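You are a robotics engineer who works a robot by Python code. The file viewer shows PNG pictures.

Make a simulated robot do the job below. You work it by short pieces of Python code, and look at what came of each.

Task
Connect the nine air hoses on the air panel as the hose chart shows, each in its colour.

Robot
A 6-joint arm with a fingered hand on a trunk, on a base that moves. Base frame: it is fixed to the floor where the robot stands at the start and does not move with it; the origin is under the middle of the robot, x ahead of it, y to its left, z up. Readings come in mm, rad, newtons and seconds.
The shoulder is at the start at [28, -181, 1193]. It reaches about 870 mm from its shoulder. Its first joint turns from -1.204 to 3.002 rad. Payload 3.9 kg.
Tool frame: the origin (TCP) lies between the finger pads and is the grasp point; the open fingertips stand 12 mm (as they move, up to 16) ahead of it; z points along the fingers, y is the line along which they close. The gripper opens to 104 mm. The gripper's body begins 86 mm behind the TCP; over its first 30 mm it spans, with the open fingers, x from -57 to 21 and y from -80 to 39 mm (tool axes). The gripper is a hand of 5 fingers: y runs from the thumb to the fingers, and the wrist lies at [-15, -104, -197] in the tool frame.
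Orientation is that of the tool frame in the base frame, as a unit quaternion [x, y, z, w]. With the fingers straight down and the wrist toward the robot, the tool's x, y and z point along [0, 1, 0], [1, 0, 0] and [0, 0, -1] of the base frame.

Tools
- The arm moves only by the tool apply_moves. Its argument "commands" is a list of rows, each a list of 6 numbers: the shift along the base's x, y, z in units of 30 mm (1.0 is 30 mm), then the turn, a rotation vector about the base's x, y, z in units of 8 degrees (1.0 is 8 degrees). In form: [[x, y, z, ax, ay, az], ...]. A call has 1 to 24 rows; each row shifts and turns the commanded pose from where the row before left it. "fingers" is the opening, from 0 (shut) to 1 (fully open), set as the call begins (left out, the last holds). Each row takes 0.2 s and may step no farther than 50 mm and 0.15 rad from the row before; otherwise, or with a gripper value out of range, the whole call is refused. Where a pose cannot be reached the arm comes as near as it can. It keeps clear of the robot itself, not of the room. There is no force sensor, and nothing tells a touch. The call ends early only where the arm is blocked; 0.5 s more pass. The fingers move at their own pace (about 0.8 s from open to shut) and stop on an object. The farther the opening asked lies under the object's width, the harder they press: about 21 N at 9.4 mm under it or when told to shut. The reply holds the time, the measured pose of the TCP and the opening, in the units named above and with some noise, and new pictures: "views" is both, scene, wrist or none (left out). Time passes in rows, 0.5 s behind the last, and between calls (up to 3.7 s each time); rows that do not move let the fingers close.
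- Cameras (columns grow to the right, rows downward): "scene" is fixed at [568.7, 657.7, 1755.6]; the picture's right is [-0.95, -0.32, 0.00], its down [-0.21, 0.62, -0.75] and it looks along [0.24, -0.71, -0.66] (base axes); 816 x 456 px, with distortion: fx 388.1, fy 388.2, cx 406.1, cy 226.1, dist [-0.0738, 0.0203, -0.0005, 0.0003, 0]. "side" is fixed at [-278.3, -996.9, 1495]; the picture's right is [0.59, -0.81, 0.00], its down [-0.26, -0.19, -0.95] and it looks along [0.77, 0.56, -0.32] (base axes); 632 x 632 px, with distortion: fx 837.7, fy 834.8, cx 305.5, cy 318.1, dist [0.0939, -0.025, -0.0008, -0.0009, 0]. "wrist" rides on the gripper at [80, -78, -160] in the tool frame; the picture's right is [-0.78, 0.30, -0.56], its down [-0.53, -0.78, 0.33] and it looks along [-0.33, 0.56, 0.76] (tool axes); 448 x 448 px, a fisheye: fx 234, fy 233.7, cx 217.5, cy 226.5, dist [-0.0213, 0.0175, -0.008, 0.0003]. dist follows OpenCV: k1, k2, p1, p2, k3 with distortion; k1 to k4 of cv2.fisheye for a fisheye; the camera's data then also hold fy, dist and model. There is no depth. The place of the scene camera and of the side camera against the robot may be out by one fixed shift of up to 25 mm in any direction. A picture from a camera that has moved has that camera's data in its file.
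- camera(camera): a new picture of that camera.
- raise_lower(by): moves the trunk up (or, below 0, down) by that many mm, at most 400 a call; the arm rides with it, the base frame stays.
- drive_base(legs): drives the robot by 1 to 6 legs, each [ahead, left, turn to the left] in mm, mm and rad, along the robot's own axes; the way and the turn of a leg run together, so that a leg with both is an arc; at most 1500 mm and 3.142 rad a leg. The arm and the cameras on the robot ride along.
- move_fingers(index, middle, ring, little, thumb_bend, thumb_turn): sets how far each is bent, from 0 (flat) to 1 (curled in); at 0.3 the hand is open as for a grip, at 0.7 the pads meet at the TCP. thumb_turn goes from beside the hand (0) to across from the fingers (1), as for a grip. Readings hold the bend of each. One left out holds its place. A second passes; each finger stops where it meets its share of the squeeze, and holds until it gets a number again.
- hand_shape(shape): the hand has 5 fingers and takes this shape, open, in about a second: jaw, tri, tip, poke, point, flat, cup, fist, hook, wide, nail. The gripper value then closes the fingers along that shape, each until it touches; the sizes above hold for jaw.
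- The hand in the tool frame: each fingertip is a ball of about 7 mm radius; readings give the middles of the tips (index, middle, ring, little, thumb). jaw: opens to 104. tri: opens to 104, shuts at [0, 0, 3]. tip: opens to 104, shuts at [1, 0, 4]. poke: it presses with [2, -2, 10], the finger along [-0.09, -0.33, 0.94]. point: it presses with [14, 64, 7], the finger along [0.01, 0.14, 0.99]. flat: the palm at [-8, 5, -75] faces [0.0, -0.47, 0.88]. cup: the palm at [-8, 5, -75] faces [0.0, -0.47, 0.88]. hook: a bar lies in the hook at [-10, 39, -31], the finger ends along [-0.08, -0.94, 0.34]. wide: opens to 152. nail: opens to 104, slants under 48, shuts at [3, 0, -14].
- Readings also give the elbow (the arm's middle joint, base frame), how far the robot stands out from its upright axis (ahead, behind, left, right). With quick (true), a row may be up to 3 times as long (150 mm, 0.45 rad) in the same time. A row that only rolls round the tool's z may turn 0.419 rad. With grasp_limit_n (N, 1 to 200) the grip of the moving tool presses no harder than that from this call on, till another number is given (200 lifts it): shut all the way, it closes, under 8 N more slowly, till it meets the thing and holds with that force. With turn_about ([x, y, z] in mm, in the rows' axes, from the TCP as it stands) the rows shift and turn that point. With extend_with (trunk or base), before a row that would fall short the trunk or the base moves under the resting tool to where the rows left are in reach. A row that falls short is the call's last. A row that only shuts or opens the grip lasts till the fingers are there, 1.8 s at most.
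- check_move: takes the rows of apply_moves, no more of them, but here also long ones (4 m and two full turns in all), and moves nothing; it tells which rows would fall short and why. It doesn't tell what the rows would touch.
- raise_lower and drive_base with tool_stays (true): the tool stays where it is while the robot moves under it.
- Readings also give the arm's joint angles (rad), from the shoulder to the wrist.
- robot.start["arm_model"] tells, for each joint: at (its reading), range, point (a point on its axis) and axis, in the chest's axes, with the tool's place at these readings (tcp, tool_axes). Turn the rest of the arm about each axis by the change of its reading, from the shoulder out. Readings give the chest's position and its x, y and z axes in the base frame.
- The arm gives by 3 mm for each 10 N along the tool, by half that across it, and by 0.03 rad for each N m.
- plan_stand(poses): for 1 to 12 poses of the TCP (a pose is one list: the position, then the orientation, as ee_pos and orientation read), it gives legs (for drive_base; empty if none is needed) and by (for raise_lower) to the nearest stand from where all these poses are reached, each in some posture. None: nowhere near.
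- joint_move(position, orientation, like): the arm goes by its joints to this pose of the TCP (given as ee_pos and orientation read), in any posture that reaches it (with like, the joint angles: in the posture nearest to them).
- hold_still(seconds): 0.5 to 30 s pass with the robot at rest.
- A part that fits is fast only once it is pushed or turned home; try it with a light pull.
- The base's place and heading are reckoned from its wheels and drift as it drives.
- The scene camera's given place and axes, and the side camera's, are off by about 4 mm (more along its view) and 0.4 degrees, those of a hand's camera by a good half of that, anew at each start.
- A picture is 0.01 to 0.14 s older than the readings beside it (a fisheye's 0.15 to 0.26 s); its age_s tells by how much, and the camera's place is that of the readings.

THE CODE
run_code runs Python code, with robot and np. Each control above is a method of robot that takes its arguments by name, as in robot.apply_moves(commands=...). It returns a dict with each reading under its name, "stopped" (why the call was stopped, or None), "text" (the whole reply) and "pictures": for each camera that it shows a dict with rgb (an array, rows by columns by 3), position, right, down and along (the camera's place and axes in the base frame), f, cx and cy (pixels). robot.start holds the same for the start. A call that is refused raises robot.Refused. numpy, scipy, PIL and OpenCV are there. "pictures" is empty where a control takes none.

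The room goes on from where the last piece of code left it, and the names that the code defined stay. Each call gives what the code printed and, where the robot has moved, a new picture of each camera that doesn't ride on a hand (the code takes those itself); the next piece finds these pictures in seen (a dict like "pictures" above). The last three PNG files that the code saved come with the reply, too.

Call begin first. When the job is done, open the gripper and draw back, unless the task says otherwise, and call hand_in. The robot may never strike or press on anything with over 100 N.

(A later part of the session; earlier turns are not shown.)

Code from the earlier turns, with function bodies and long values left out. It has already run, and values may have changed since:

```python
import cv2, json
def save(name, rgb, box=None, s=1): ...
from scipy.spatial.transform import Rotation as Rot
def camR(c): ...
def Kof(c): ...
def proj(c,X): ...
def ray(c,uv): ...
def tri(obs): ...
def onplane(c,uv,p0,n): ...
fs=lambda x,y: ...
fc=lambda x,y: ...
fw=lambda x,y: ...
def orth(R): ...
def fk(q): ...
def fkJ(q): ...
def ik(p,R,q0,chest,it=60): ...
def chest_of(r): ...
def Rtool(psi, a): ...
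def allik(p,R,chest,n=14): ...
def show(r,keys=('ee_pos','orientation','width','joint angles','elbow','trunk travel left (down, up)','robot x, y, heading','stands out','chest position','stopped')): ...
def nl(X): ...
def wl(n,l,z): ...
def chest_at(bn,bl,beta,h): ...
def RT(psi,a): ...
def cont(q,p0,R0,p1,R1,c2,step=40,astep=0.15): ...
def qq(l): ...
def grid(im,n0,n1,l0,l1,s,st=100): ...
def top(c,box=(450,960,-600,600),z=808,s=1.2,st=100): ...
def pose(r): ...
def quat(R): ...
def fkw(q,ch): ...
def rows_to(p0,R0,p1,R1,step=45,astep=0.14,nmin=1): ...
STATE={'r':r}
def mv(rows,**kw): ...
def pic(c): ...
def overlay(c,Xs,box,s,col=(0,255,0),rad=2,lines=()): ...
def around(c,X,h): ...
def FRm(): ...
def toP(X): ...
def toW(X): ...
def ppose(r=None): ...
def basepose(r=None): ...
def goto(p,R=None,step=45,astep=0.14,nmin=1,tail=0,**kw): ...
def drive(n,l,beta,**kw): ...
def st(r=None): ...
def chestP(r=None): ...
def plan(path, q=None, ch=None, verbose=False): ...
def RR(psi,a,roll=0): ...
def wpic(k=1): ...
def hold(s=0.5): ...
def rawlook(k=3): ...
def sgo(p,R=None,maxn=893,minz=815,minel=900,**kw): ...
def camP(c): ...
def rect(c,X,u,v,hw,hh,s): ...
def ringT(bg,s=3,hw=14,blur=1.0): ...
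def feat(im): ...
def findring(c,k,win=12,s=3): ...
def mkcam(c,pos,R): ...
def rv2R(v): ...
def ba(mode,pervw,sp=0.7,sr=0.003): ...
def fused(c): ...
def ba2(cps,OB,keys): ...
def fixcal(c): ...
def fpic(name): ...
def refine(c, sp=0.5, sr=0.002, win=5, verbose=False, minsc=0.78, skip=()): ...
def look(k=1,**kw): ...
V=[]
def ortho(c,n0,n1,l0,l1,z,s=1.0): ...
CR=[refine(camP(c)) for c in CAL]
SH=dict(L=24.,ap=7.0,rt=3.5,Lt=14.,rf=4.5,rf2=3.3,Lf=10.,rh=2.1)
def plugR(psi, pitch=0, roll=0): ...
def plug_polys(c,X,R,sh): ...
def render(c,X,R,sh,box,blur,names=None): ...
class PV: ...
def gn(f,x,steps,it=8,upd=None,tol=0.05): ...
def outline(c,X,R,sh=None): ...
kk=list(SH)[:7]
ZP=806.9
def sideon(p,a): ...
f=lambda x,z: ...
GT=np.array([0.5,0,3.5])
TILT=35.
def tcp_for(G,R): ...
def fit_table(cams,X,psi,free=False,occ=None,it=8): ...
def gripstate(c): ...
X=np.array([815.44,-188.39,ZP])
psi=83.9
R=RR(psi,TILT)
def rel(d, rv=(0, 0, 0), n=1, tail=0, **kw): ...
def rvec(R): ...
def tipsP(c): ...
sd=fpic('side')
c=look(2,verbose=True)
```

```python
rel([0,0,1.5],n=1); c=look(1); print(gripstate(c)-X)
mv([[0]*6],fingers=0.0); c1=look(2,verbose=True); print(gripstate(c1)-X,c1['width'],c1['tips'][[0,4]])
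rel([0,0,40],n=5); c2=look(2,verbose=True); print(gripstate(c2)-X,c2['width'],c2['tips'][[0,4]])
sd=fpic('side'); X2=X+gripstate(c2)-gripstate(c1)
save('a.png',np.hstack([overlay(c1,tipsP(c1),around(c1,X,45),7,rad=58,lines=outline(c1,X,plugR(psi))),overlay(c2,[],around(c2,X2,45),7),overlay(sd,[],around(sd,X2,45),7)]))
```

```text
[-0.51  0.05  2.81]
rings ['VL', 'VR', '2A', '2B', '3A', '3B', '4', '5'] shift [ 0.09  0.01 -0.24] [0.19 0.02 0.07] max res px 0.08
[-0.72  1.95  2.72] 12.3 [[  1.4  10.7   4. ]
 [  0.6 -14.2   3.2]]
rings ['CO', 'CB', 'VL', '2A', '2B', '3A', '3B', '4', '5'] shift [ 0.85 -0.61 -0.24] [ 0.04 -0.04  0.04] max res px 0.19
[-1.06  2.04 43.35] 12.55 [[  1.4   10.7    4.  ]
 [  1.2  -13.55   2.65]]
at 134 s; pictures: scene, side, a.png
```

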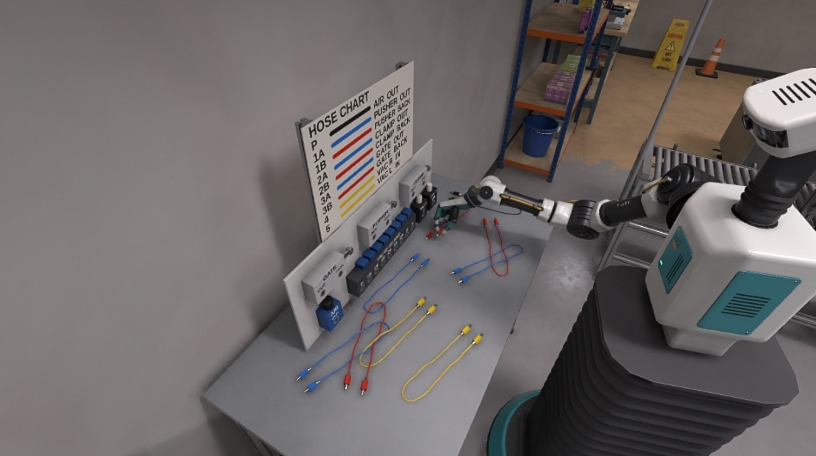

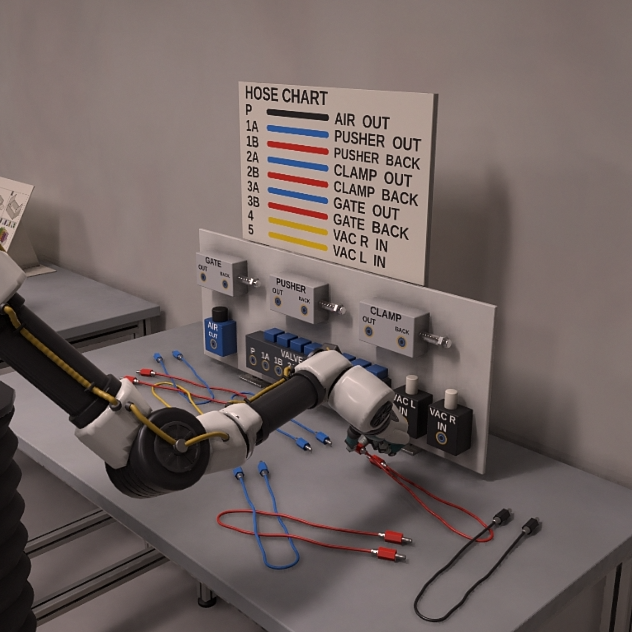

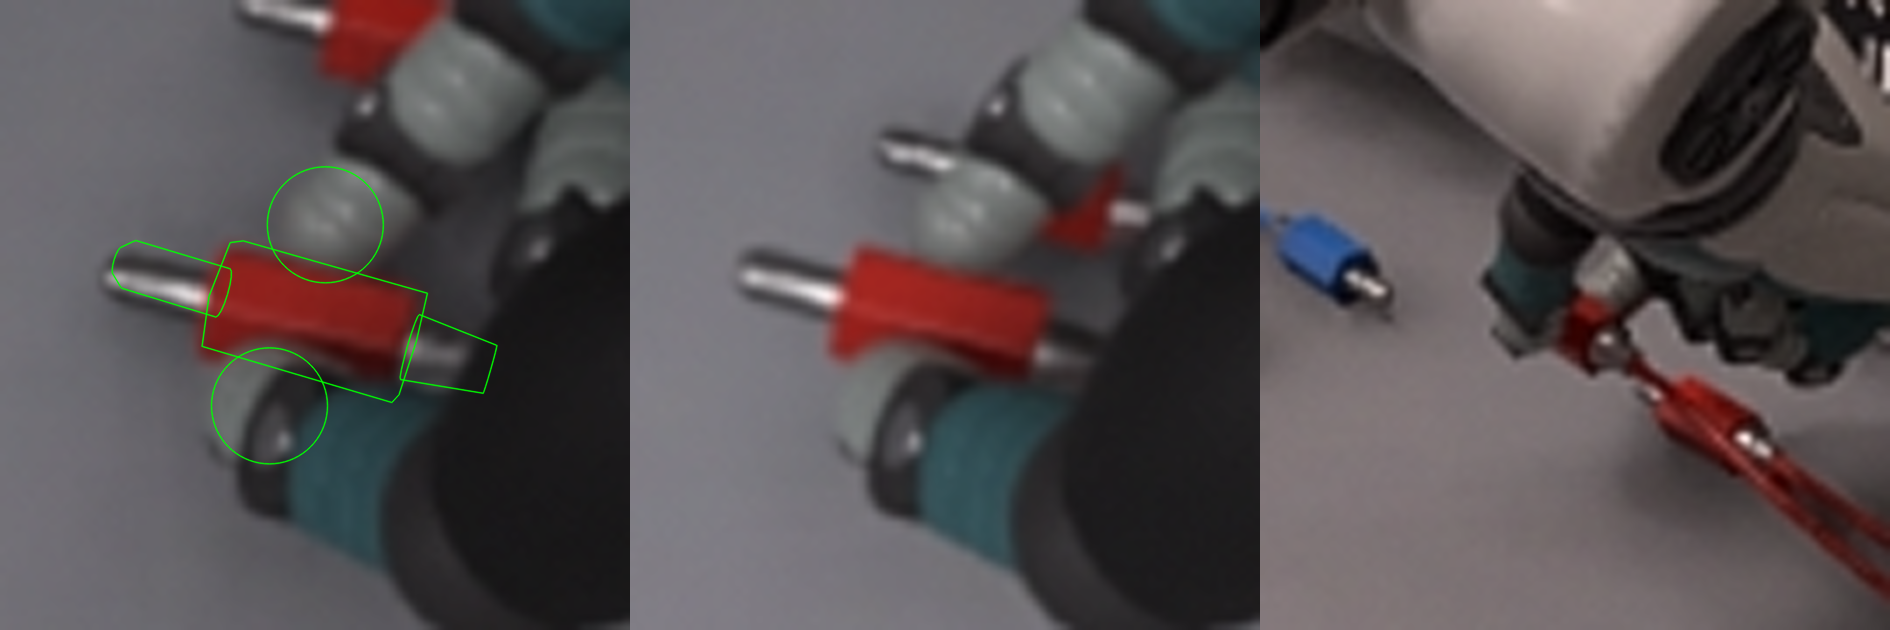

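```python
def handmasks(c):
    t=proj(c,tipsP(c)); H,W=c['rgb'].shape[:2]; m=np.zeros((H,W),np.uint8)
    poly=t[1]+np.array([(-10,14),(-10,2),(-6.5,-6.5),(1.5,-9.8),(8.7,-7.3),(14.5,-4.3),(24,-3.5),(28,-9),(36,-21),(52,-32),(80,-32),(80,40),(0,40)])
    cv2.fillPoly(m,[(poly*16).astype(np.int32)],1,cv2.LINE_8,4); m=cv2.dilate(m,np.ones((3,3),np.uint8))>0
    g=np.zeros((H,W),np.float32); cv2.circle(g,tuple((t[0]*16).astype(int).tolist()),int(8.5*16),1,-1,cv2.LINE_AA,4); g=cv2.GaussianBlur(g,(0,0),.8)
    return m,[g]
def RH0(a=None):  # nominal plug axes in the tool frame
    return RR(0,TILT if a is None else a).T
def fit_hand(cams,x0=None,extra=(),prior=True,verbose=True):
    # x: offset from the middle of the tips in nominal plug axes (3), yaw,pitch,roll
    G=np.mean([(c['tips'][0]+c['tips'][4])/2 for c in cams],0); H0=RH0(); x=np.array([0,0,-2,0,0,0.]) if x0 is None else np.array(x0,float)
    def un(x,c): return c['tp']+c['tR']@(G+H0@x[:3]),c['tR']@H0@plugR(*x[3:]),SH
    for blur,pad in ((1.4,5),(.7,3)):
        pv=[(PV(c,*un(x,c),*handmasks(c),blur=blur,pad=pad),c) for c in cams]
        pv+=[(PV(s,*un(x,c),occ=m,blur=max(.6,blur*.7),pad=pad-1),c) for s,c,m in extra]
        pr=lambda x:np.r_[x[0]/3,x[1]/.3,(x[2]+2)/.5,x[3]/3,x[4]/4,x[5]/15]*(1 if prior else .01)
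        x,sd=gn(lambda x:np.concatenate([p.res(*un(x,c))/2 for p,c in pv]+[pr(x)]),x,np.array([.2,.2,.3,.7,1,3])*(1.5 if blur>1 else 1),it=10,upd=lambda x:[p.res(*un(x,c),upd=True) for p,c in pv])
    if verbose: print('inhand',x,'sd',sd,'rms',[round(float(p.rms),1) for p,c in pv])
    return dict(x=x,X=G+H0@x[:3],R=H0@plugR(*x[3:]))
def held(c,h): return c['tp']+c['tR']@h['X'],c['tR']@h['R']
TIPL=SH['L']/2+SH['Lt']
h=fit_hand([c1]); h=fit_hand([c2]); h=fit_hand([c2],prior=False)
R=RR(0,TILT); sgo([790,-170,890],R); c3=look(3,verbose=True); sd3=fpic('side')
h=fit_hand([c3]); h2=fit_hand([c3],prior=False); print(c3['tips'][[0,4]])
Xh,Rh=held(c3,h)
save('a.png',np.hstack([overlay(c3,[],around(c3,Xh,40),8,lines=outline(c3,Xh,Rh)),overlay(sd3,[],around(sd3,Xh,32),10,lines=outline(sd3,Xh,Rh)),overlay(sd3,[],around(sd3,Xh,32),10)]))
```

```text
inhand [-1.45 -0.06 -2.19  3.13 -0.52  0.01] sd [0.1  0.16 0.35 0.44 0.83 1.42] rms [9.3]
inhand [-1.84  0.3  -2.66  1.93  1.03  1.88] sd [0.09 0.15 0.33 0.38 0.74 0.86] rms [10.6]
inhand [-0.92 -1.47 -7.01  2.86  3.72  2.52] sd [0.11 0.23 0.5  0.38 0.72 0.84] rms [10.0]
rings ['CB', '3A', '3B', '4', '5'] shift [-0.21 -1.14  0.66] [-0.   -0.05 -0.04] max res px 0.04
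inhand [ 0.53  0.02 -1.87  7.93  1.25 -1.74] sd [0.44 0.2  0.41 0.97 2.07 2.94] rms [11.1]
inhand [ -2.07  -5.03 -10.09  13.84   0.18   2.68] sd [0.13 0.14 0.21 0.58 1.12 0.91] rms [12.0]
[[ 1.9  4.3  4.2]
 [-1.5 -4.2  1.6]]
at 138 s; pictures: scene, side, a.png
```

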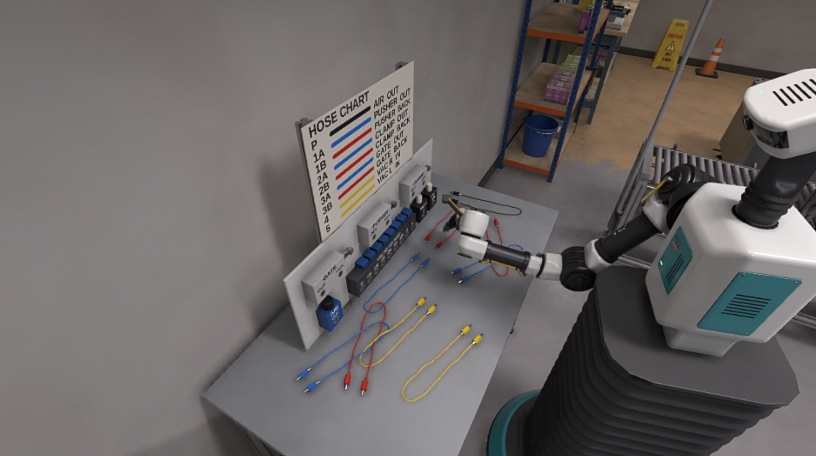

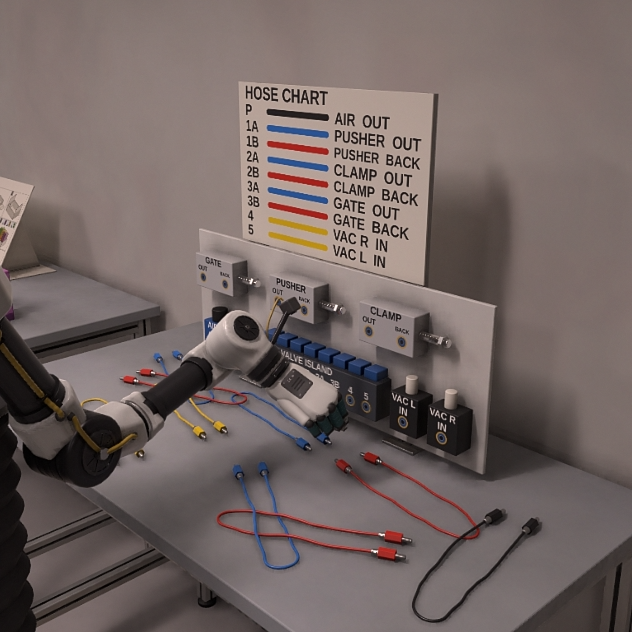

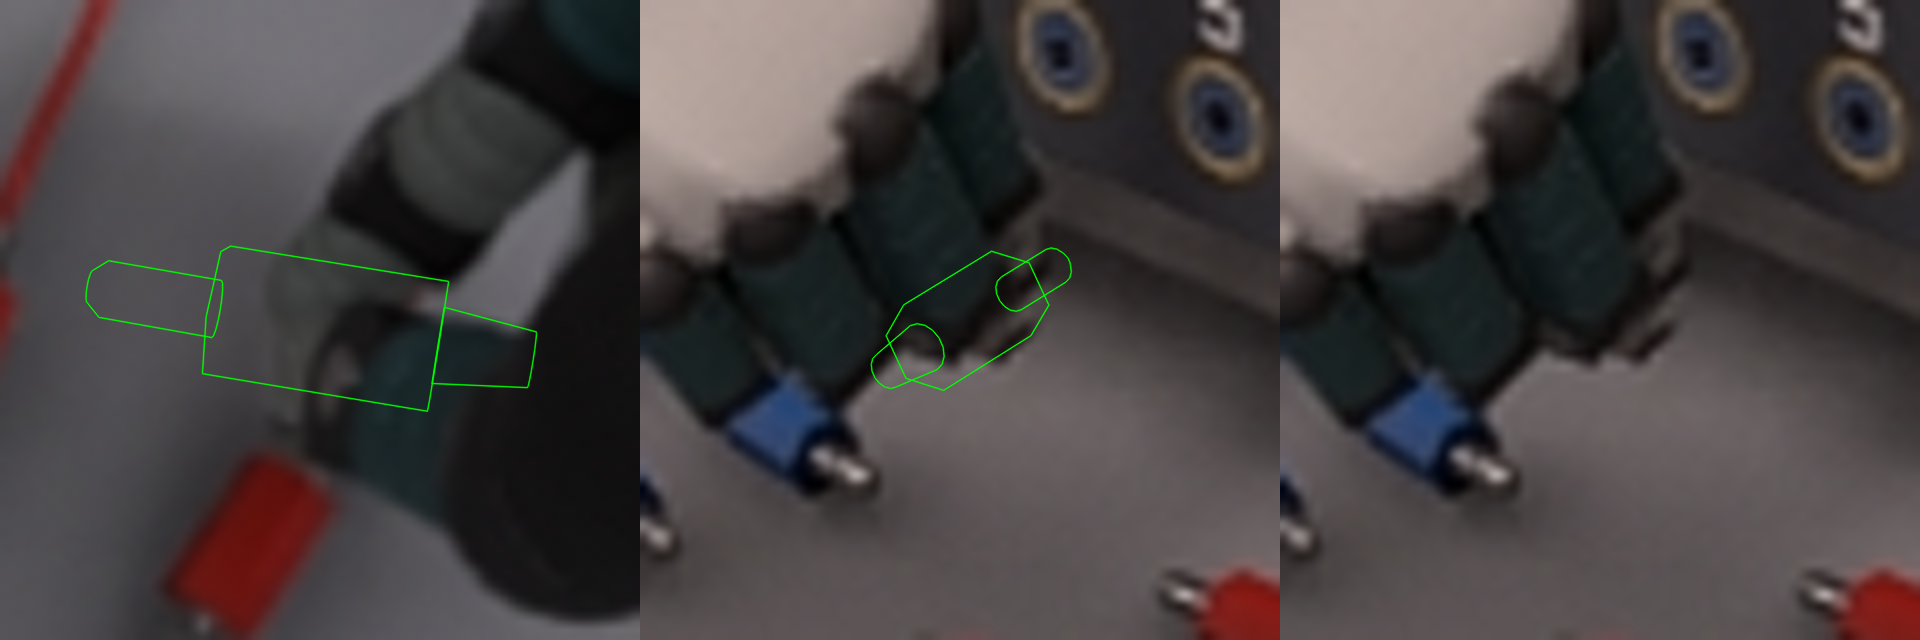

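```python
sgo([760,-230,900],RR(45,30),fingers=0.3); c=look(2,verbose=True)
save('a.png',top(c,(700,900,-480,-120),ZP,3,20))
r=robot.hand_shape(shape='nail'); STATE['r']=r
ims=[]
sgo([720,-350,950],sideon([720,-350,950],50))
for f in [0.24,0.12]:
    mv([[0]*6]*2,fingers=f); c_=look(2); sd=fpic('side'); print(c_['tips'][[0,4]],c_['width'])
    tp,tR=c_['tp'],c_['tR']
    ims.append(np.vstack([rect(sd,tp+tR@[-15,25,-35],tR[:,0],tR[:,2],50,40,6),overlay(c_,tipsP(c_),around(c_,gripstate(c_),30),10,rad=88)]))
save('b.png',np.hstack(ims))
```

```text
rings ['CO', 'CB', 'VL', 'VR', '3A', '3B', '4', '5'] shift [-0.06  0.34 -0.28] [ 0.1  -0.    0.05] max res px 0.11
[[  2.8  19.9 -13.7]
 [  1.5 -19.9 -15.5]] 24.7
[[  3.1  13.3 -13.7]
 [  3.4 -13.9 -14.5]] 12.4
at 150 s; pictures: scene, side, a.png, b.png
```

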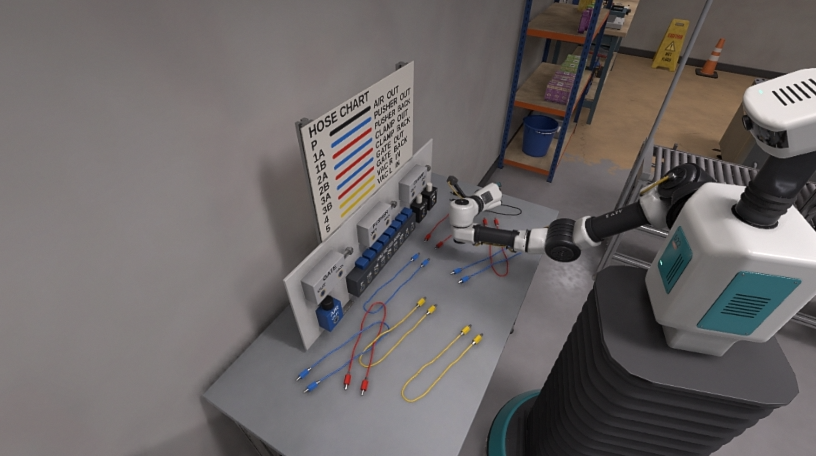

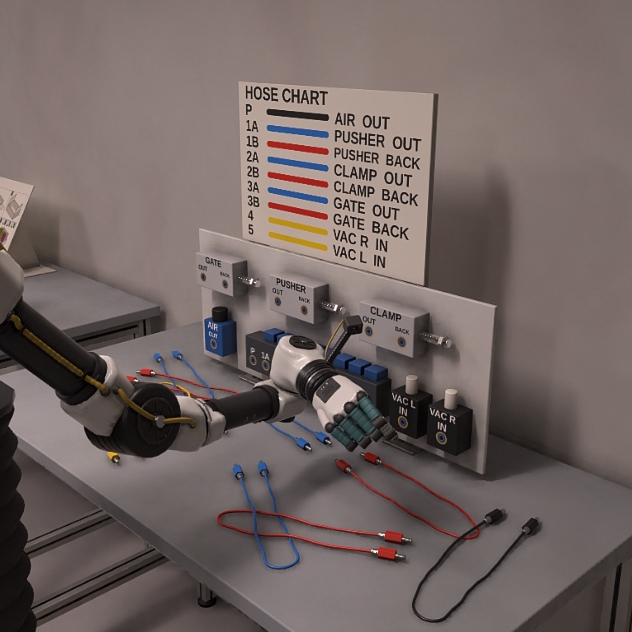

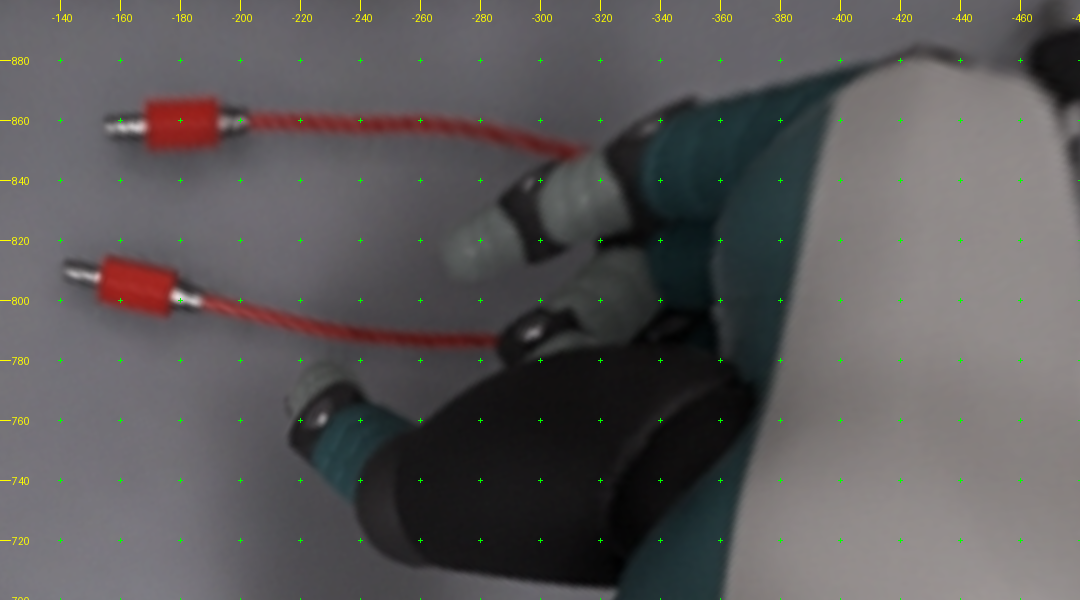

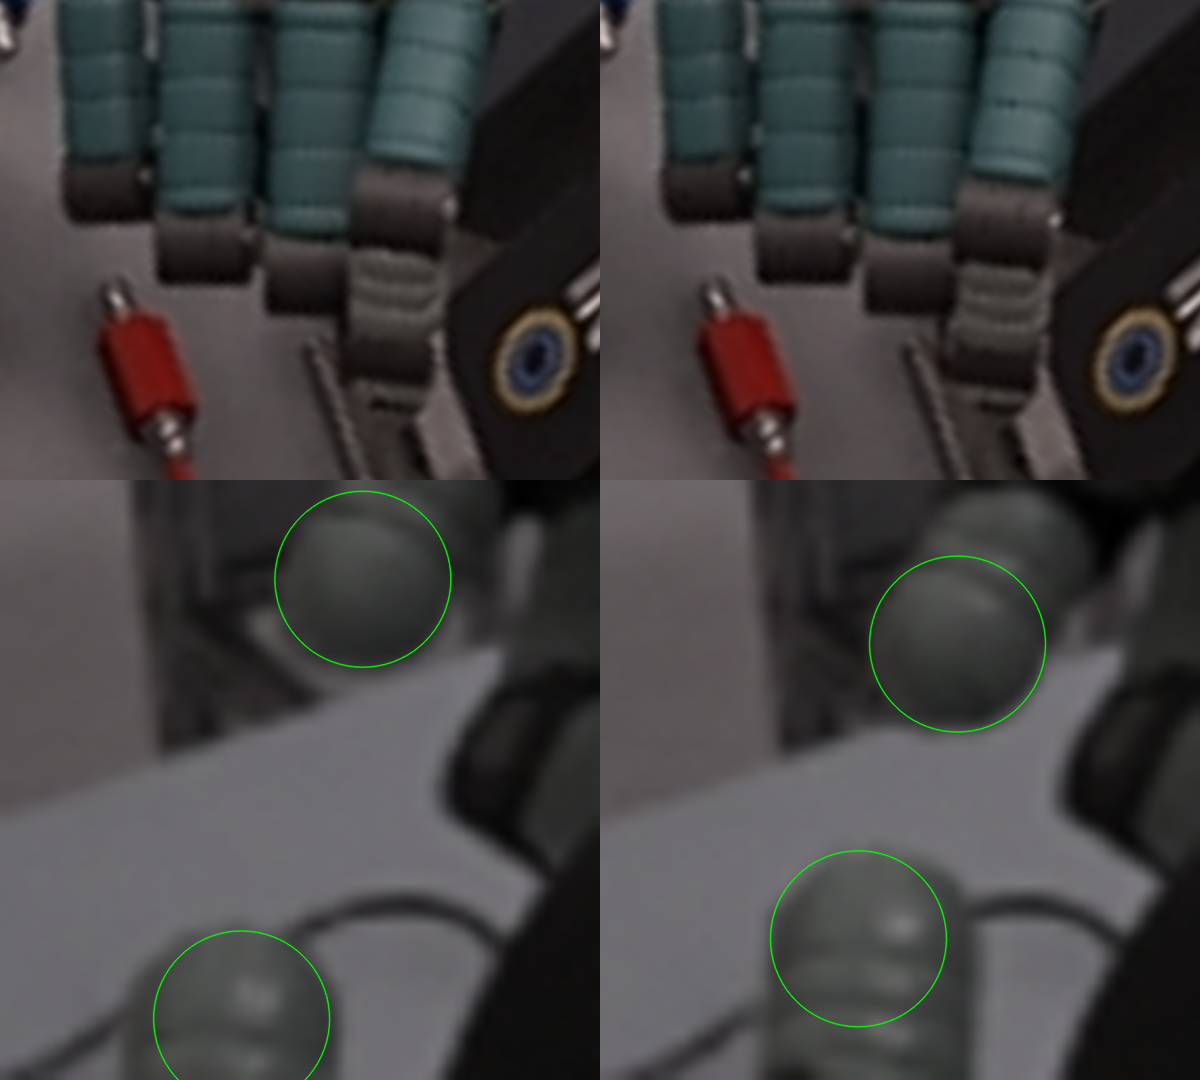

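```python
def shape(s,f=None):
    STATE['r']=robot.hand_shape(shape=s)
    if f is not None: mv([[0]*6]*3,fingers=f)
def touchtest(G,R,who,z0=813.5,nst=7):
    t=np.array(STATE['r']['fingertips']); gt=t[[0,4][who]]
    goto(np.array([G[0],G[1],830])-R@gt,R); c=look(1)
    rel([0,0,z0-tipsP(c)[who][2]],n=3); out=[]
    for i in range(nst):
        c=look(1); out.append((c['tp']+c['tR']@gt)[2])
        if len(out)>2 and out[-3]-out[-1]<1.2: break
        rel([0,0,-1.2])
    rel([0,0,20],n=2); return np.array(out)-800
sgo([750,-260,900],RR(60,20),fingers=0.22)
for sh in ['nail','tip']:
    shape(sh,0.22)
    for a in ([0,22] if sh=='nail' else [0,35]):
        for who,roll in ((0,7),(1,-7)):
            R=RR(60,a,roll); sgo([755,-250,870],R)
            print(sh,a,['index','thumb'][who],'dz tips',(np.array(STATE['r']['fingertips'])[[0,4]]@R.T)[:,2],touchtest([755,-250],R,who))
```

```text
nail 0 index dz tips [10.61 17.9 ] [13.46 12.44 11.83 10.99  9.35  7.77  6.96]
nail 0 thumb dz tips [15.19 13.27] [14.48 12.97 12.91 12.15]
nail 22 index dz tips [10.64 17.4 ] [14.21 12.44 11.69 10.28  9.25  7.99  6.89]
nail 22 thumb dz tips [15.3  12.76] [12.81 12.07 10.87  9.87  9.37  9.6 ]
tip 0 index dz tips [-6.66 -0.29] [12.21 11.21 10.39  9.29  8.38  7.83  7.9 ]
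tip 0 thumb dz tips [-2.32 -4.87] [15.44 13.44 11.49 11.52 10.74]
tip 35 index dz tips [-5.87  0.35] [13.06 12.49 11.21  9.67  8.93  8.47  8.79]
tip 35 thumb dz tips [-1.38 -4.23] [12.79 11.87 10.95 10.99]
at 237 s; pictures: scene, side
```

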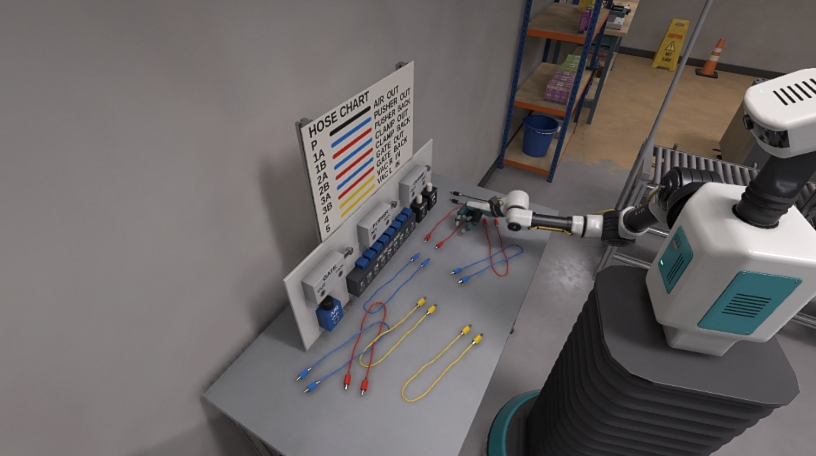

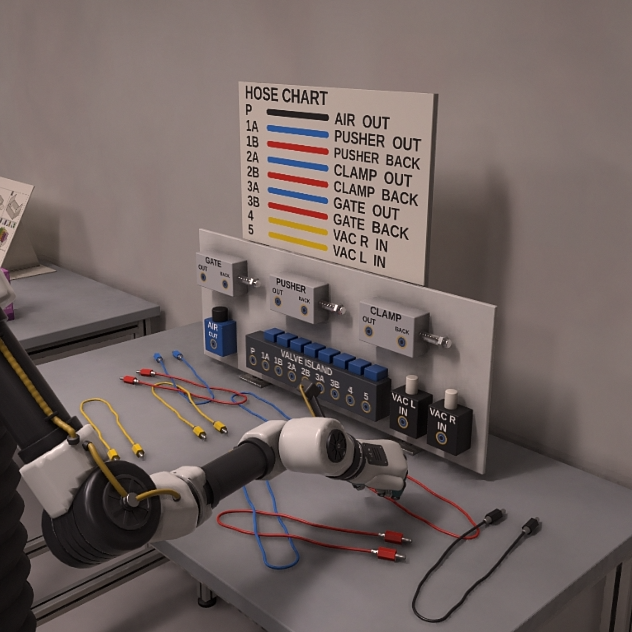

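```python
sgo([770,-220,900],RR(60,25)); c=look(2)
X,psi,_,rms=fit_table([c],[805,-165],78); print(X,psi,rms)
shape('nail',0.23); GN=np.array([2.5,0,-14.5])
A=20; R=RR(psi,A)
sgo(X+[0,0,50]-R@GN,R); sgo(X+[0,0,20]-R@GN,R,minz=780); c=look(1)
rel(X+[0,0,8]-gripstate(c),rvec(R@c['tR'].T),n=3); c=look(1); print(tipsP(c)-X)
rel(X+[0,0,0.5]-gripstate(c),rvec(R@c['tR'].T),n=3); c=look(1); print(tipsP(c)-X)
mv([[0]*6],fingers=0.0,grasp_limit_n=8); c1=look(1); print(tipsP(c1)-X,c1['width'])
rel([0,0,32],n=4); seq=[c1]
for t in [0,5,10]:
    if t: hold(t)
    seq.append(look(1)); print(seq[-1]['tips'][[0,4]].ravel(),seq[-1]['width'])
save('a.png',np.hstack([overlay(c,[],(190,225,280,315),5) for c in seq]))
```

```text
[ 804.37 -166.24  806.9 ] 77.50461309750487 [6.3]
[[ 18.93  -1.88   8.65]
 [-19.03   4.25   9.43]]
[[ 19.71  -2.28   0.25]
 [-18.6    5.08   2.32]]
[[ 12.8   -1.29  -0.75]
 [-14.39   3.6    1.35]] 11.2
[  3.2  12.4 -12.9   2.9 -15.2 -15.2] 10.4
[  3.2  12.4 -12.9   2.9 -15.2 -15.2] 10.4
[  3.2  12.4 -12.9   3.3 -14.1 -14.2] 10.5
at 267 s; pictures: scene, side, a.png
```

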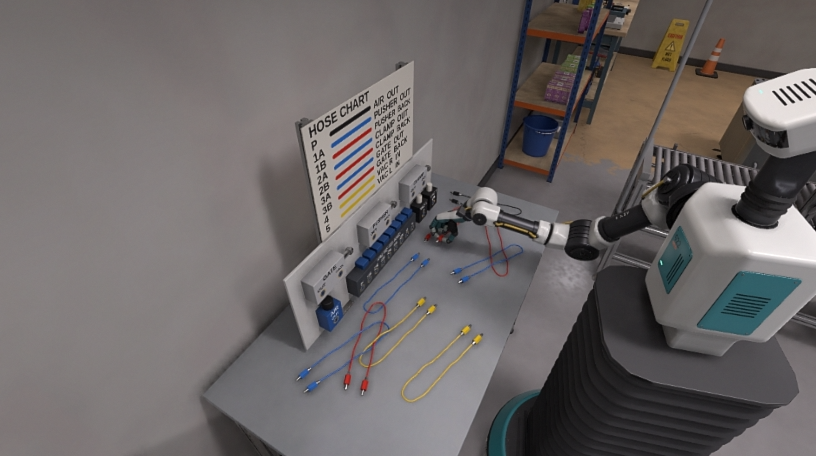

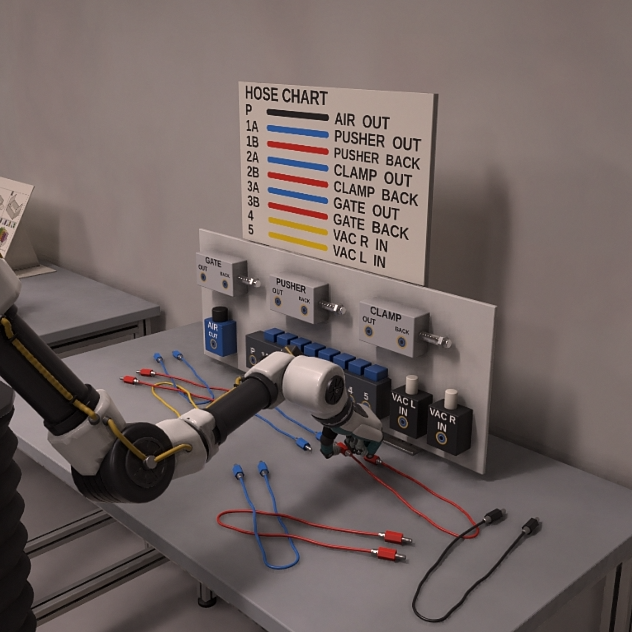

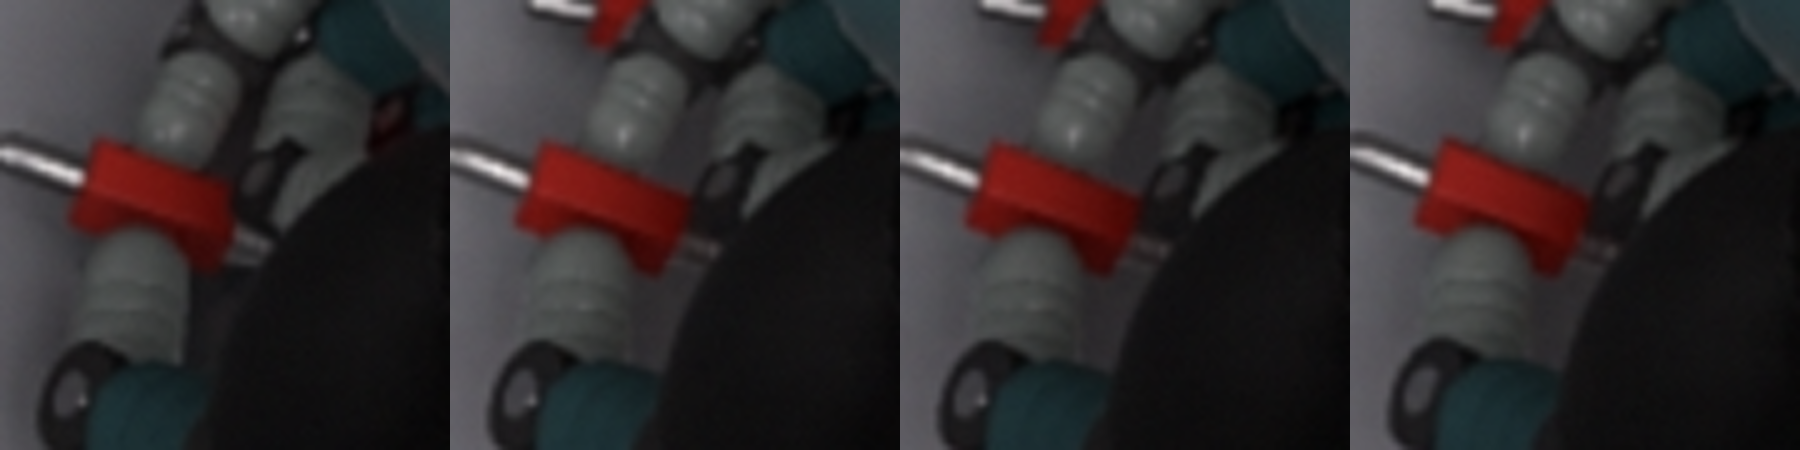

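```python
print(proj(seq[-1],tipsP(seq[-1])))
def handmasks(c):
    t=proj(c,tipsP(c)); H,W=c['rgb'].shape[:2]; m=np.zeros((H,W),np.uint8)
    cv2.circle(m,tuple(((t[1]+[0,1.5])*16).astype(int).tolist()),int(11.5*16),1,-1,cv2.LINE_8,4)
    cv2.fillPoly(m,[((t[1]+np.array([(-11.5,0),(11.5,0),(13,30),(-18,30)]))*16).astype(np.int32)],1,cv2.LINE_8,4)
    cv2.fillPoly(m,[(np.array([(224,301),(229,281),(236,272),(240,262),(236,250),(280,240),(300,320)])*16).astype(np.int32)],1,cv2.LINE_8,4)
    g=np.zeros((H,W),np.float32); cv2.circle(g,tuple((t[0]*16).astype(int).tolist()),int(8.5*16),1,-1,cv2.LINE_AA,4); g=cv2.GaussianBlur(g,(0,0),.8)
    return m>0,[g]
TILT=20.
def fit_hand(cams,x0=None,extra=(),prior=1,verbose=True,rolls=(0,30)):
    G=np.mean([(c['tips'][0]+c['tips'][4])/2 for c in cams],0); H0=RH0(); best=None
    def un(x,c): return c['tp']+c['tR']@(G+H0@x[:3]),c['tR']@H0@plugR(*x[3:]),SH
    for x in ([np.array([0,0,0,0,0,ro],float) for ro in rolls] if x0 is None else [np.array(x0,float)]):
        for blur,pad in ((1.4,5),(.7,3)):
            pv=[(PV(c,*un(x,c),*handmasks(c),blur=blur,pad=pad),c) for c in cams]
            pv+=[(PV(s,*un(x,c),occ=m,blur=max(.6,blur*.7),pad=pad-1),c) for s,c,m in extra]
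            pr=lambda x:np.r_[x[0]/3,(x[1]-.4)/.3,x[2]/.5,x[3]/4,x[4]/6,0]*prior
            x,sd=gn(lambda x:np.concatenate([p.res(*un(x,c))/2 for p,c in pv]+[pr(x)]),x,np.array([.2,.2,.3,.7,1,3])*(1.5 if blur>1 else 1),it=12,upd=lambda x:[p.res(*un(x,c),upd=True) for p,c in pv])
        rms=[round(float(p.rms),1) for p,c in pv]
        if verbose: print('inhand',x,'sd',sd,'rms',rms)
        if best is None or sum(rms)<best['rms']: best=dict(x=x,X=G+H0@x[:3],R=H0@plugR(*x[3:]),rms=sum(rms))
    return best
def inhand_pic(c,h=None,s=5): return overlay(c,[],(180,225,270,305),s,lines=outline(c,*held(c,h)) if h else ())
h=fit_hand([seq[-1]]); ims=[inhand_pic(seq[-1],h)]
mv([[0]*6]*3,fingers=0.0,grasp_limit_n=200); c=look(2); print(c['tips'][[0,4]].ravel(),c['width']); h=fit_hand([c]); ims.append(inhand_pic(c,h))
for ps in [50,25,0]:
    R=RR(ps,A); sgo(np.array([795,-166,850])-R@GN,R,astep=.07,minz=790); c=look(1); print(ps,c['tips'][[0,4]].ravel(),c['width'])
    if c['width']<6: break
    h=fit_hand([c],h['x']); ims.append(inhand_pic(c,h))
save('a.png',np.hstack(ims[:4]))
```

```text
[[223.28 250.03]
 [214.15 278.74]]
inhand [ -1.52   0.    -0.79  -3.14  -6.9  -12.53] sd [0.09 0.17 0.34 0.25 0.44 0.98] rms [11.1]
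inhand [-1.52  0.07 -0.26 -3.36 -6.81 46.7 ] sd [0.11 0.16 0.31 0.29 0.54 0.85] rms [11.4]
[  3.3  10.9 -13.1   3.3 -14.1 -14.2] 8.5
inhand [ -1.32   0.3   -0.48  -3.79  -6.6  -11.97] sd [0.1  0.17 0.33 0.27 0.51 1.  ] rms [12.1]
inhand [-1.02  0.44 -0.02 -3.09 -5.52 48.14] sd [0.05 0.14 0.3  0.44 0.86 0.84] rms [12.3]
50 [  3.3  10.9 -13.1   3.3 -14.1 -14.2] 8.5
inhand [-1.49  0.37 -0.62 -3.34 -6.89 -9.53] sd [0.09 0.18 0.36 0.24 0.36 1.31] rms [11.9]
25 [  4.3   9.6 -13.2   3.3 -14.1 -14.2] 7.9
inhand [-1.43  0.75 -0.69 -2.73 -6.71 -5.05] sd [0.11 0.18 0.37 0.24 0.37 1.96] rms [11.8]
0 [  1.9   9.7 -13.1   3.9 -13.3 -14.8] 7.3
inhand [ 0.11  1.45 -2.21 -4.3  -1.46  3.4 ] sd [0.09 0.16 0.29 0.51 0.89 2.1 ] rms [5.5]
at 276 s; pictures: scene, side, a.png
```

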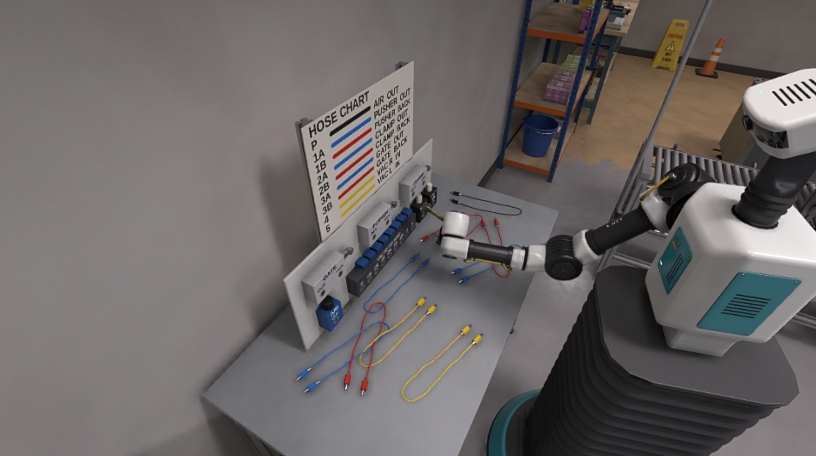

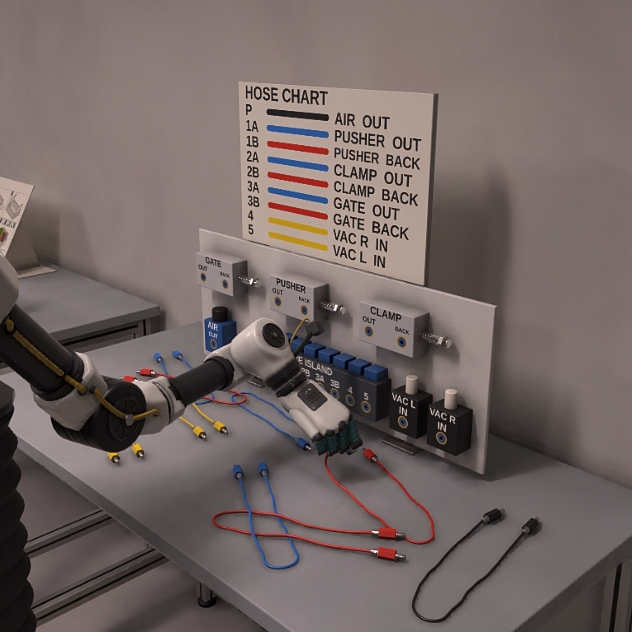

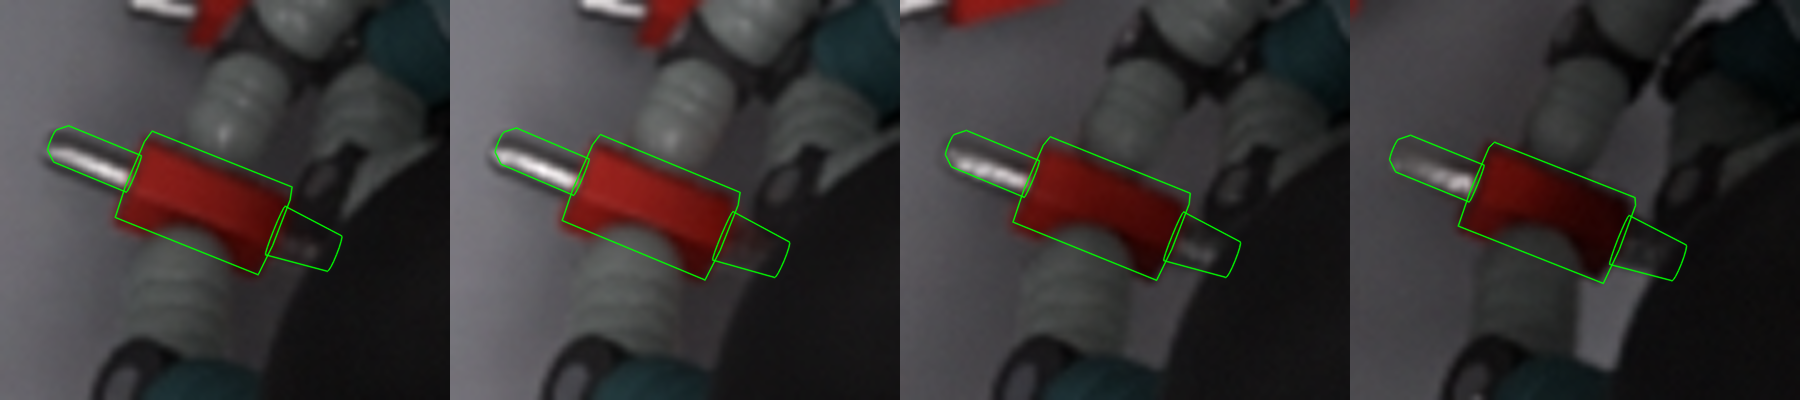

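```python
def plug_polys(c,X,R,sh):
    u=R[:,0]; L=sh['L']/2; cam=c['position']; d=cam-X
    w=d-(d@u)*u; w/=np.linalg.norm(w); v=np.cross(u,w)
    an=np.linspace(0,2*np.pi,16,endpoint=False); ringc=np.outer(np.cos(an),w)+np.outer(np.sin(an),v)
    def cyl(a,b,ra,rb,ns,name):
        P_=[]; pts=[X+a*u+ra*ringc,X+b*u+rb*ringc]
        if name=='t': pts=[X+a*u+ra*ringc,X+(b-1.5)*u+rb*ringc,X+b*u+(rb-1.3)*ringc]; b=b-1
        P_.append((name+'0',np.vstack(pts)))
        if ns>1:
            e=np.linspace(-.7,.7,ns)
            for i in range(ns-1):
                q=[(s_*v+np.sqrt(1-s_*s_)*w) for s_ in (e[i],(e[i]+e[i+1])/2,e[i+1])]
                P_.append((name+str(i+1),np.array([X+a*u+ra*t for t in q]+[X+b*u+rb*t for t in q])))
        return P_
    fine=np.linalg.norm(d)/c['f']<1.1
    tip=cyl(L,L+sh['Lt'],sh['rt'],sh['rt'],7 if fine else 4,'t'); fer=cyl(-L,-L-sh['Lf'],sh['rf'],sh['rf2'],5 if fine else 4,'f'); hose=cyl(-L-sh['Lf'],-L-sh['Lf']-10,sh['rh'],sh['rh'],1,'h')
    rc=sh['ap']/np.cos(np.pi/6); an=np.arange(7)*np.pi/3; ring=rc*(np.outer(np.cos(an),R[:,1])+np.outer(np.sin(an),R[:,2]))
    body=[('b',np.vstack([X+L*u+ring[:6],X-L*u+ring[:6]]))]
    for i in range(6):
        nrm=ring[i]+ring[i+1]; nrm/=np.linalg.norm(nrm)
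        if (d-nrm*sh['ap'])@nrm>0: body.append(('b%d'%i,np.array([X+L*u+ring[i],X+L*u+ring[i+1],X-L*u+ring[i+1],X-L*u+ring[i]])))
    du=d@u
    if abs(du)-L>0: body.append(('be',X+np.sign(du)*L*u+ring[:6]))
    return (hose+fer+body+tip) if du>0 else (tip+body+fer+hose)
YC=np.array([[1,1,1]/np.sqrt(3),[1,0,-1]/np.sqrt(2),[1,-2,1]/np.sqrt(6)])
class PV:
    def __init__(s,c,X,R,sh,occ=None,bgm=(),blur=0.7,pad=3):
        s.c=c; s.blur=blur; uv=proj(c,np.vstack([p[1] for p in plug_polys(c,X,R,sh)])); H,W=c['rgb'].shape[:2]
        a=np.maximum(np.floor(uv.min(0))-8,0).astype(int); b=np.minimum(np.ceil(uv.max(0))+9,[W,H]).astype(int); s.box=bx=np.r_[a,b]
        I=c['rgb'][a[1]:b[1],a[0]:b[0]].astype(np.float32)
        if blur>0.9: I=cv2.GaussianBlur(I,(0,0),np.sqrt(blur**2-.5))
        B,s.names=render(c,X,R,sh,bx,.3); isb=np.array([n[0]=='b' for n in s.names])
        al=B[[i for i,n in enumerate(s.names) if n[0]!='h']].sum(0); bod=B[isb].sum(0)
        m=cv2.distanceTransform((al<.5).astype(np.uint8),cv2.DIST_L2,5)<=pad
        if occ is not None: m&=~occ[a[1]:b[1],a[0]:b[0]]
        px=c['rgb'][a[1]:b[1],a[0]:b[0]][m&(bod>.9)].astype(float); ch_=np.linalg.norm((px@YC.T)[:,1:],axis=1)
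        s.col=np.percentile(ch_,75)>14
        base=np.median(px[ch_>=np.percentile(ch_,50)],0) if s.col else np.median(px[px.sum(1)<=np.percentile(px.sum(1),60)],0)
        s.base=YC@base; s.m=m; yy,xx=np.nonzero(m); x=(xx-xx.mean())/15; y=(yy-yy.mean())/15
        e=proj(c,[X,X+R[:,0]*12])-a; d=e[1]-e[0]; s.ax=np.clip(((xx-e[0,0])*d[0]+(yy-e[0,1])*d[1])/max(d@d,25),-2.5,2.5)
        s.bg=np.array([x*0+1,x,y,x*x,x*y,y*y]+[g[a[1]:b[1],a[0]:b[0]][m] for g in bgm]); s.w=np.ones(m.sum()); s.Y=I[m]@YC.T; s.isb=isb
        nearb=cv2.distanceTransform((bod<.5).astype(np.uint8),cv2.DIST_L2,5)[m]<=pad
        s.cw=np.ones((m.sum(),3)); s.cw[:,0]=np.where(nearb,.35 if s.col else .8,.6 if s.col else .8)*np.where((s.ax<-1)&(occ is not None),.4,1)
    def res(s,X,R,sh,upd=False):
        B,_=render(s.c,X,R,sh,s.box,s.blur,s.names); B=B[:,s.m]; al=1-B.sum(0); n=len(al); cols=[]; pm=[]; ps=[]
        gray=np.array([100.,0,0]); bod=B[s.isb].sum(0)
        for b,nm in zip(B,s.names):
            cols.append(np.outer(b,s.base if nm[0] in 'bh' else gray)); pm.append(1); ps.append((.4 if s.col else .25) if nm[0] in 'bh' else 2)
        for g in (bod*s.ax,bod*s.ax**2): cols.append(np.outer(g,s.base)); pm.append(0); ps.append(.3)
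        cols.append(np.outer(bod,gray)); pm.append(0); ps.append(.03)
        for i,g in enumerate(s.bg):
            cols.append(np.outer(g*al,gray)); pm.append(0); ps.append(10)
            if i==0 or i>5:
                for k in (1,2): cols.append(np.outer(g*al,np.eye(3)[k]*5)); pm.append(0); ps.append(1)
        A=np.array(cols).reshape(len(cols),-1).T; w=(s.w[:,None]*s.cw).ravel()/8; Aw=A*w[:,None]; pm=np.array(pm); iv=1/np.array(ps)**2*4
        co=np.linalg.solve(Aw.T@Aw+np.diag(iv),Aw.T@(s.Y.ravel()*w)+iv*pm); s.fit=(A@co).reshape(n,3); e=s.Y-s.fit
        if upd: s.w=1/np.sqrt(1+((e*s.cw)**2).sum(1)/14**2); s.rms=np.sqrt(((e*s.cw)**2).mean())
        return e.ravel()*w
cams=[V[0],V[1],CR[2],CR[10],CR[1],V[2]]; x=np.r_[815.4,-188.4,806.9,84,0,0,[SH[k] for k in kk]]
un=lambda x:(x[:3],plugR(*x[3:6]),dict(SH,**dict(zip(kk,x[6:]))))
for rep in range(2):
    pv=[PV(c_,*un(x)) for c_ in cams]
    x,sd=gn(lambda x:np.concatenate([p.res(*un(x)) for p in pv]),x,[.25,.25,.3,.7,1,3]+[.25]*7,upd=lambda x:[p.res(*un(x),upd=True) for p in pv])
print(x,[round(float(p.rms),1) for p in pv]); SH.update(dict(zip(kk,x[6:])))
for c_ in cams: print(fit_table([c_],[816,-187],83,free=True))
ims=[]
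for c_ in [seq[-1],c]:
    h=fit_hand([c_]); h2=fit_hand([c_],h['x'],prior=.1); ims+=[inhand_pic(c_,h),inhand_pic(c_,h2)]
save('a.png',np.hstack(ims))
```

```text
[ 815.22 -188.38  807.29   84.08   -0.31   -1.35   23.92    6.59    3.24   13.74    3.64    2.64   10.1 ] [4.1, 4.4, 3.6, 4.6, 3.4, 3.0]
(array([ 815.64, -188.18,  806.39]), np.float64(84.20249783369204), array([ 0.  , -3.92]), [4.0])
(array([ 815.46, -188.48,  806.63]), np.float64(84.12127086825154), array([-0.21, -4.84]), [4.3])
(array([ 815.26, -188.32,  807.01]), np.float64(84.2669415494236), array([-0.37, -1.85]), [3.6])
(array([ 815.27, -188.19,  806.98]), np.float64(84.34563981766816), array([0.16, 5.39]), [4.4])
(array([ 814.78, -188.22,  808.58]), np.float64(84.56476037087188), array([ 0.83, -4.93]), [3.4])
(array([ 815.4 , -188.47,  807.11]), np.float64(83.60775871572848), array([-1.31, -1.27]), [2.9])
inhand [-1.29  0.98 -0.89  0.23 -1.15 -6.9 ] sd [0.09 0.18 0.34 0.54 0.99 1.01] rms [3.8]
inhand [-1.28  0.94 -0.95  0.43 -0.79 52.32] sd [0.08 0.18 0.35 0.55 1.04 0.99] rms [3.8]
inhand [-1.37  0.47 -2.04  0.62 -0.28 -7.44] sd [0.1  0.39 0.78 0.54 0.97 0.99] rms [3.8]
inhand [ 0.28  1.49 -1.63 -4.75 -3.2   3.35] sd [0.14 0.22 0.39 0.97 1.7  4.76] rms [2.8]
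inhand [ 0.28  1.27 -1.33 -3.96 -3.62 65.21] sd [0.14 0.25 0.44 1.05 1.76 6.3 ] rms [3.5]
inhand [-0.04  0.67 -4.06 -6.51 -4.89  4.99] sd [0.26 0.47 0.67 0.62 1.4  7.24] rms [2.6]
at 276 s; pictures: a.png
```

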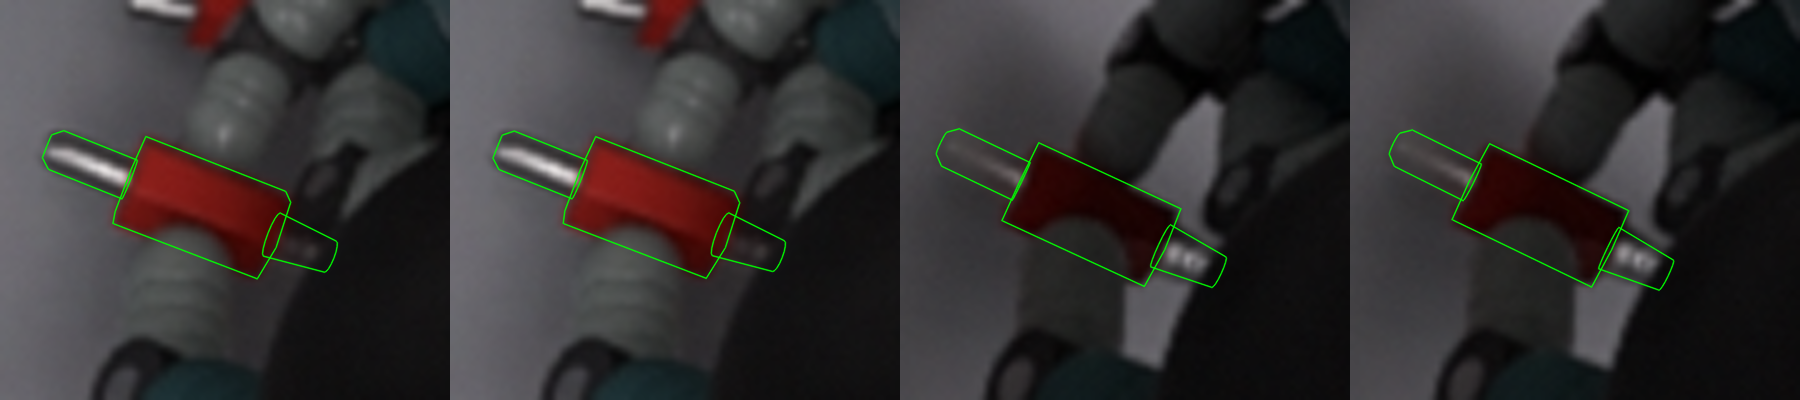

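```python
def bright(im,g=1.8): return np.clip(255*(im/255.)**(1/g),0,255).astype(np.uint8)
R=RR(40,A); sgo(np.array([790,-166,820])-R@GN,R,astep=.07,minz=780); ims=[]
for t in [0,4,8]:
    if t: hold(t)
    c=look(1); print(t,c['tips'][[0,4]].ravel(),c['width'])
    if c['width']>4: h=fit_hand([c],[0,1,-2,0,0,0],prior=.1)
    ims.append(bright(inhand_pic(c)))
sd=fpic('side'); ims.append(overlay(sd,[],around(sd,gripstate(c),25),8))
save('a.png',np.hstack(ims))
```

```text
0 [  4.3   9.8 -13.6   3.9 -13.3 -14.8] 6.5
inhand [-0.67 -0.22 -6.48  1.15  5.54 -2.87] sd [0.15 0.44 0.95 0.77 1.36 1.84] rms [3.9]
4 [  4.3   9.8 -13.6   3.9 -13.3 -14.8] 6.5
inhand [-0.58 -0.43 -6.95  1.63  6.46 -3.13] sd [0.15 0.36 0.79 0.78 1.26 1.79] rms [4.0]
8 [  3.1  10.2 -12.8   3.9 -13.3 -14.8] 6.6
inhand [-0.81 -0.11 -6.53  0.77  4.09 -1.94] sd [0.14 0.56 1.12 0.76 1.2  1.78] rms [4.2]
at 293 s; pictures: scene, side, a.png
```

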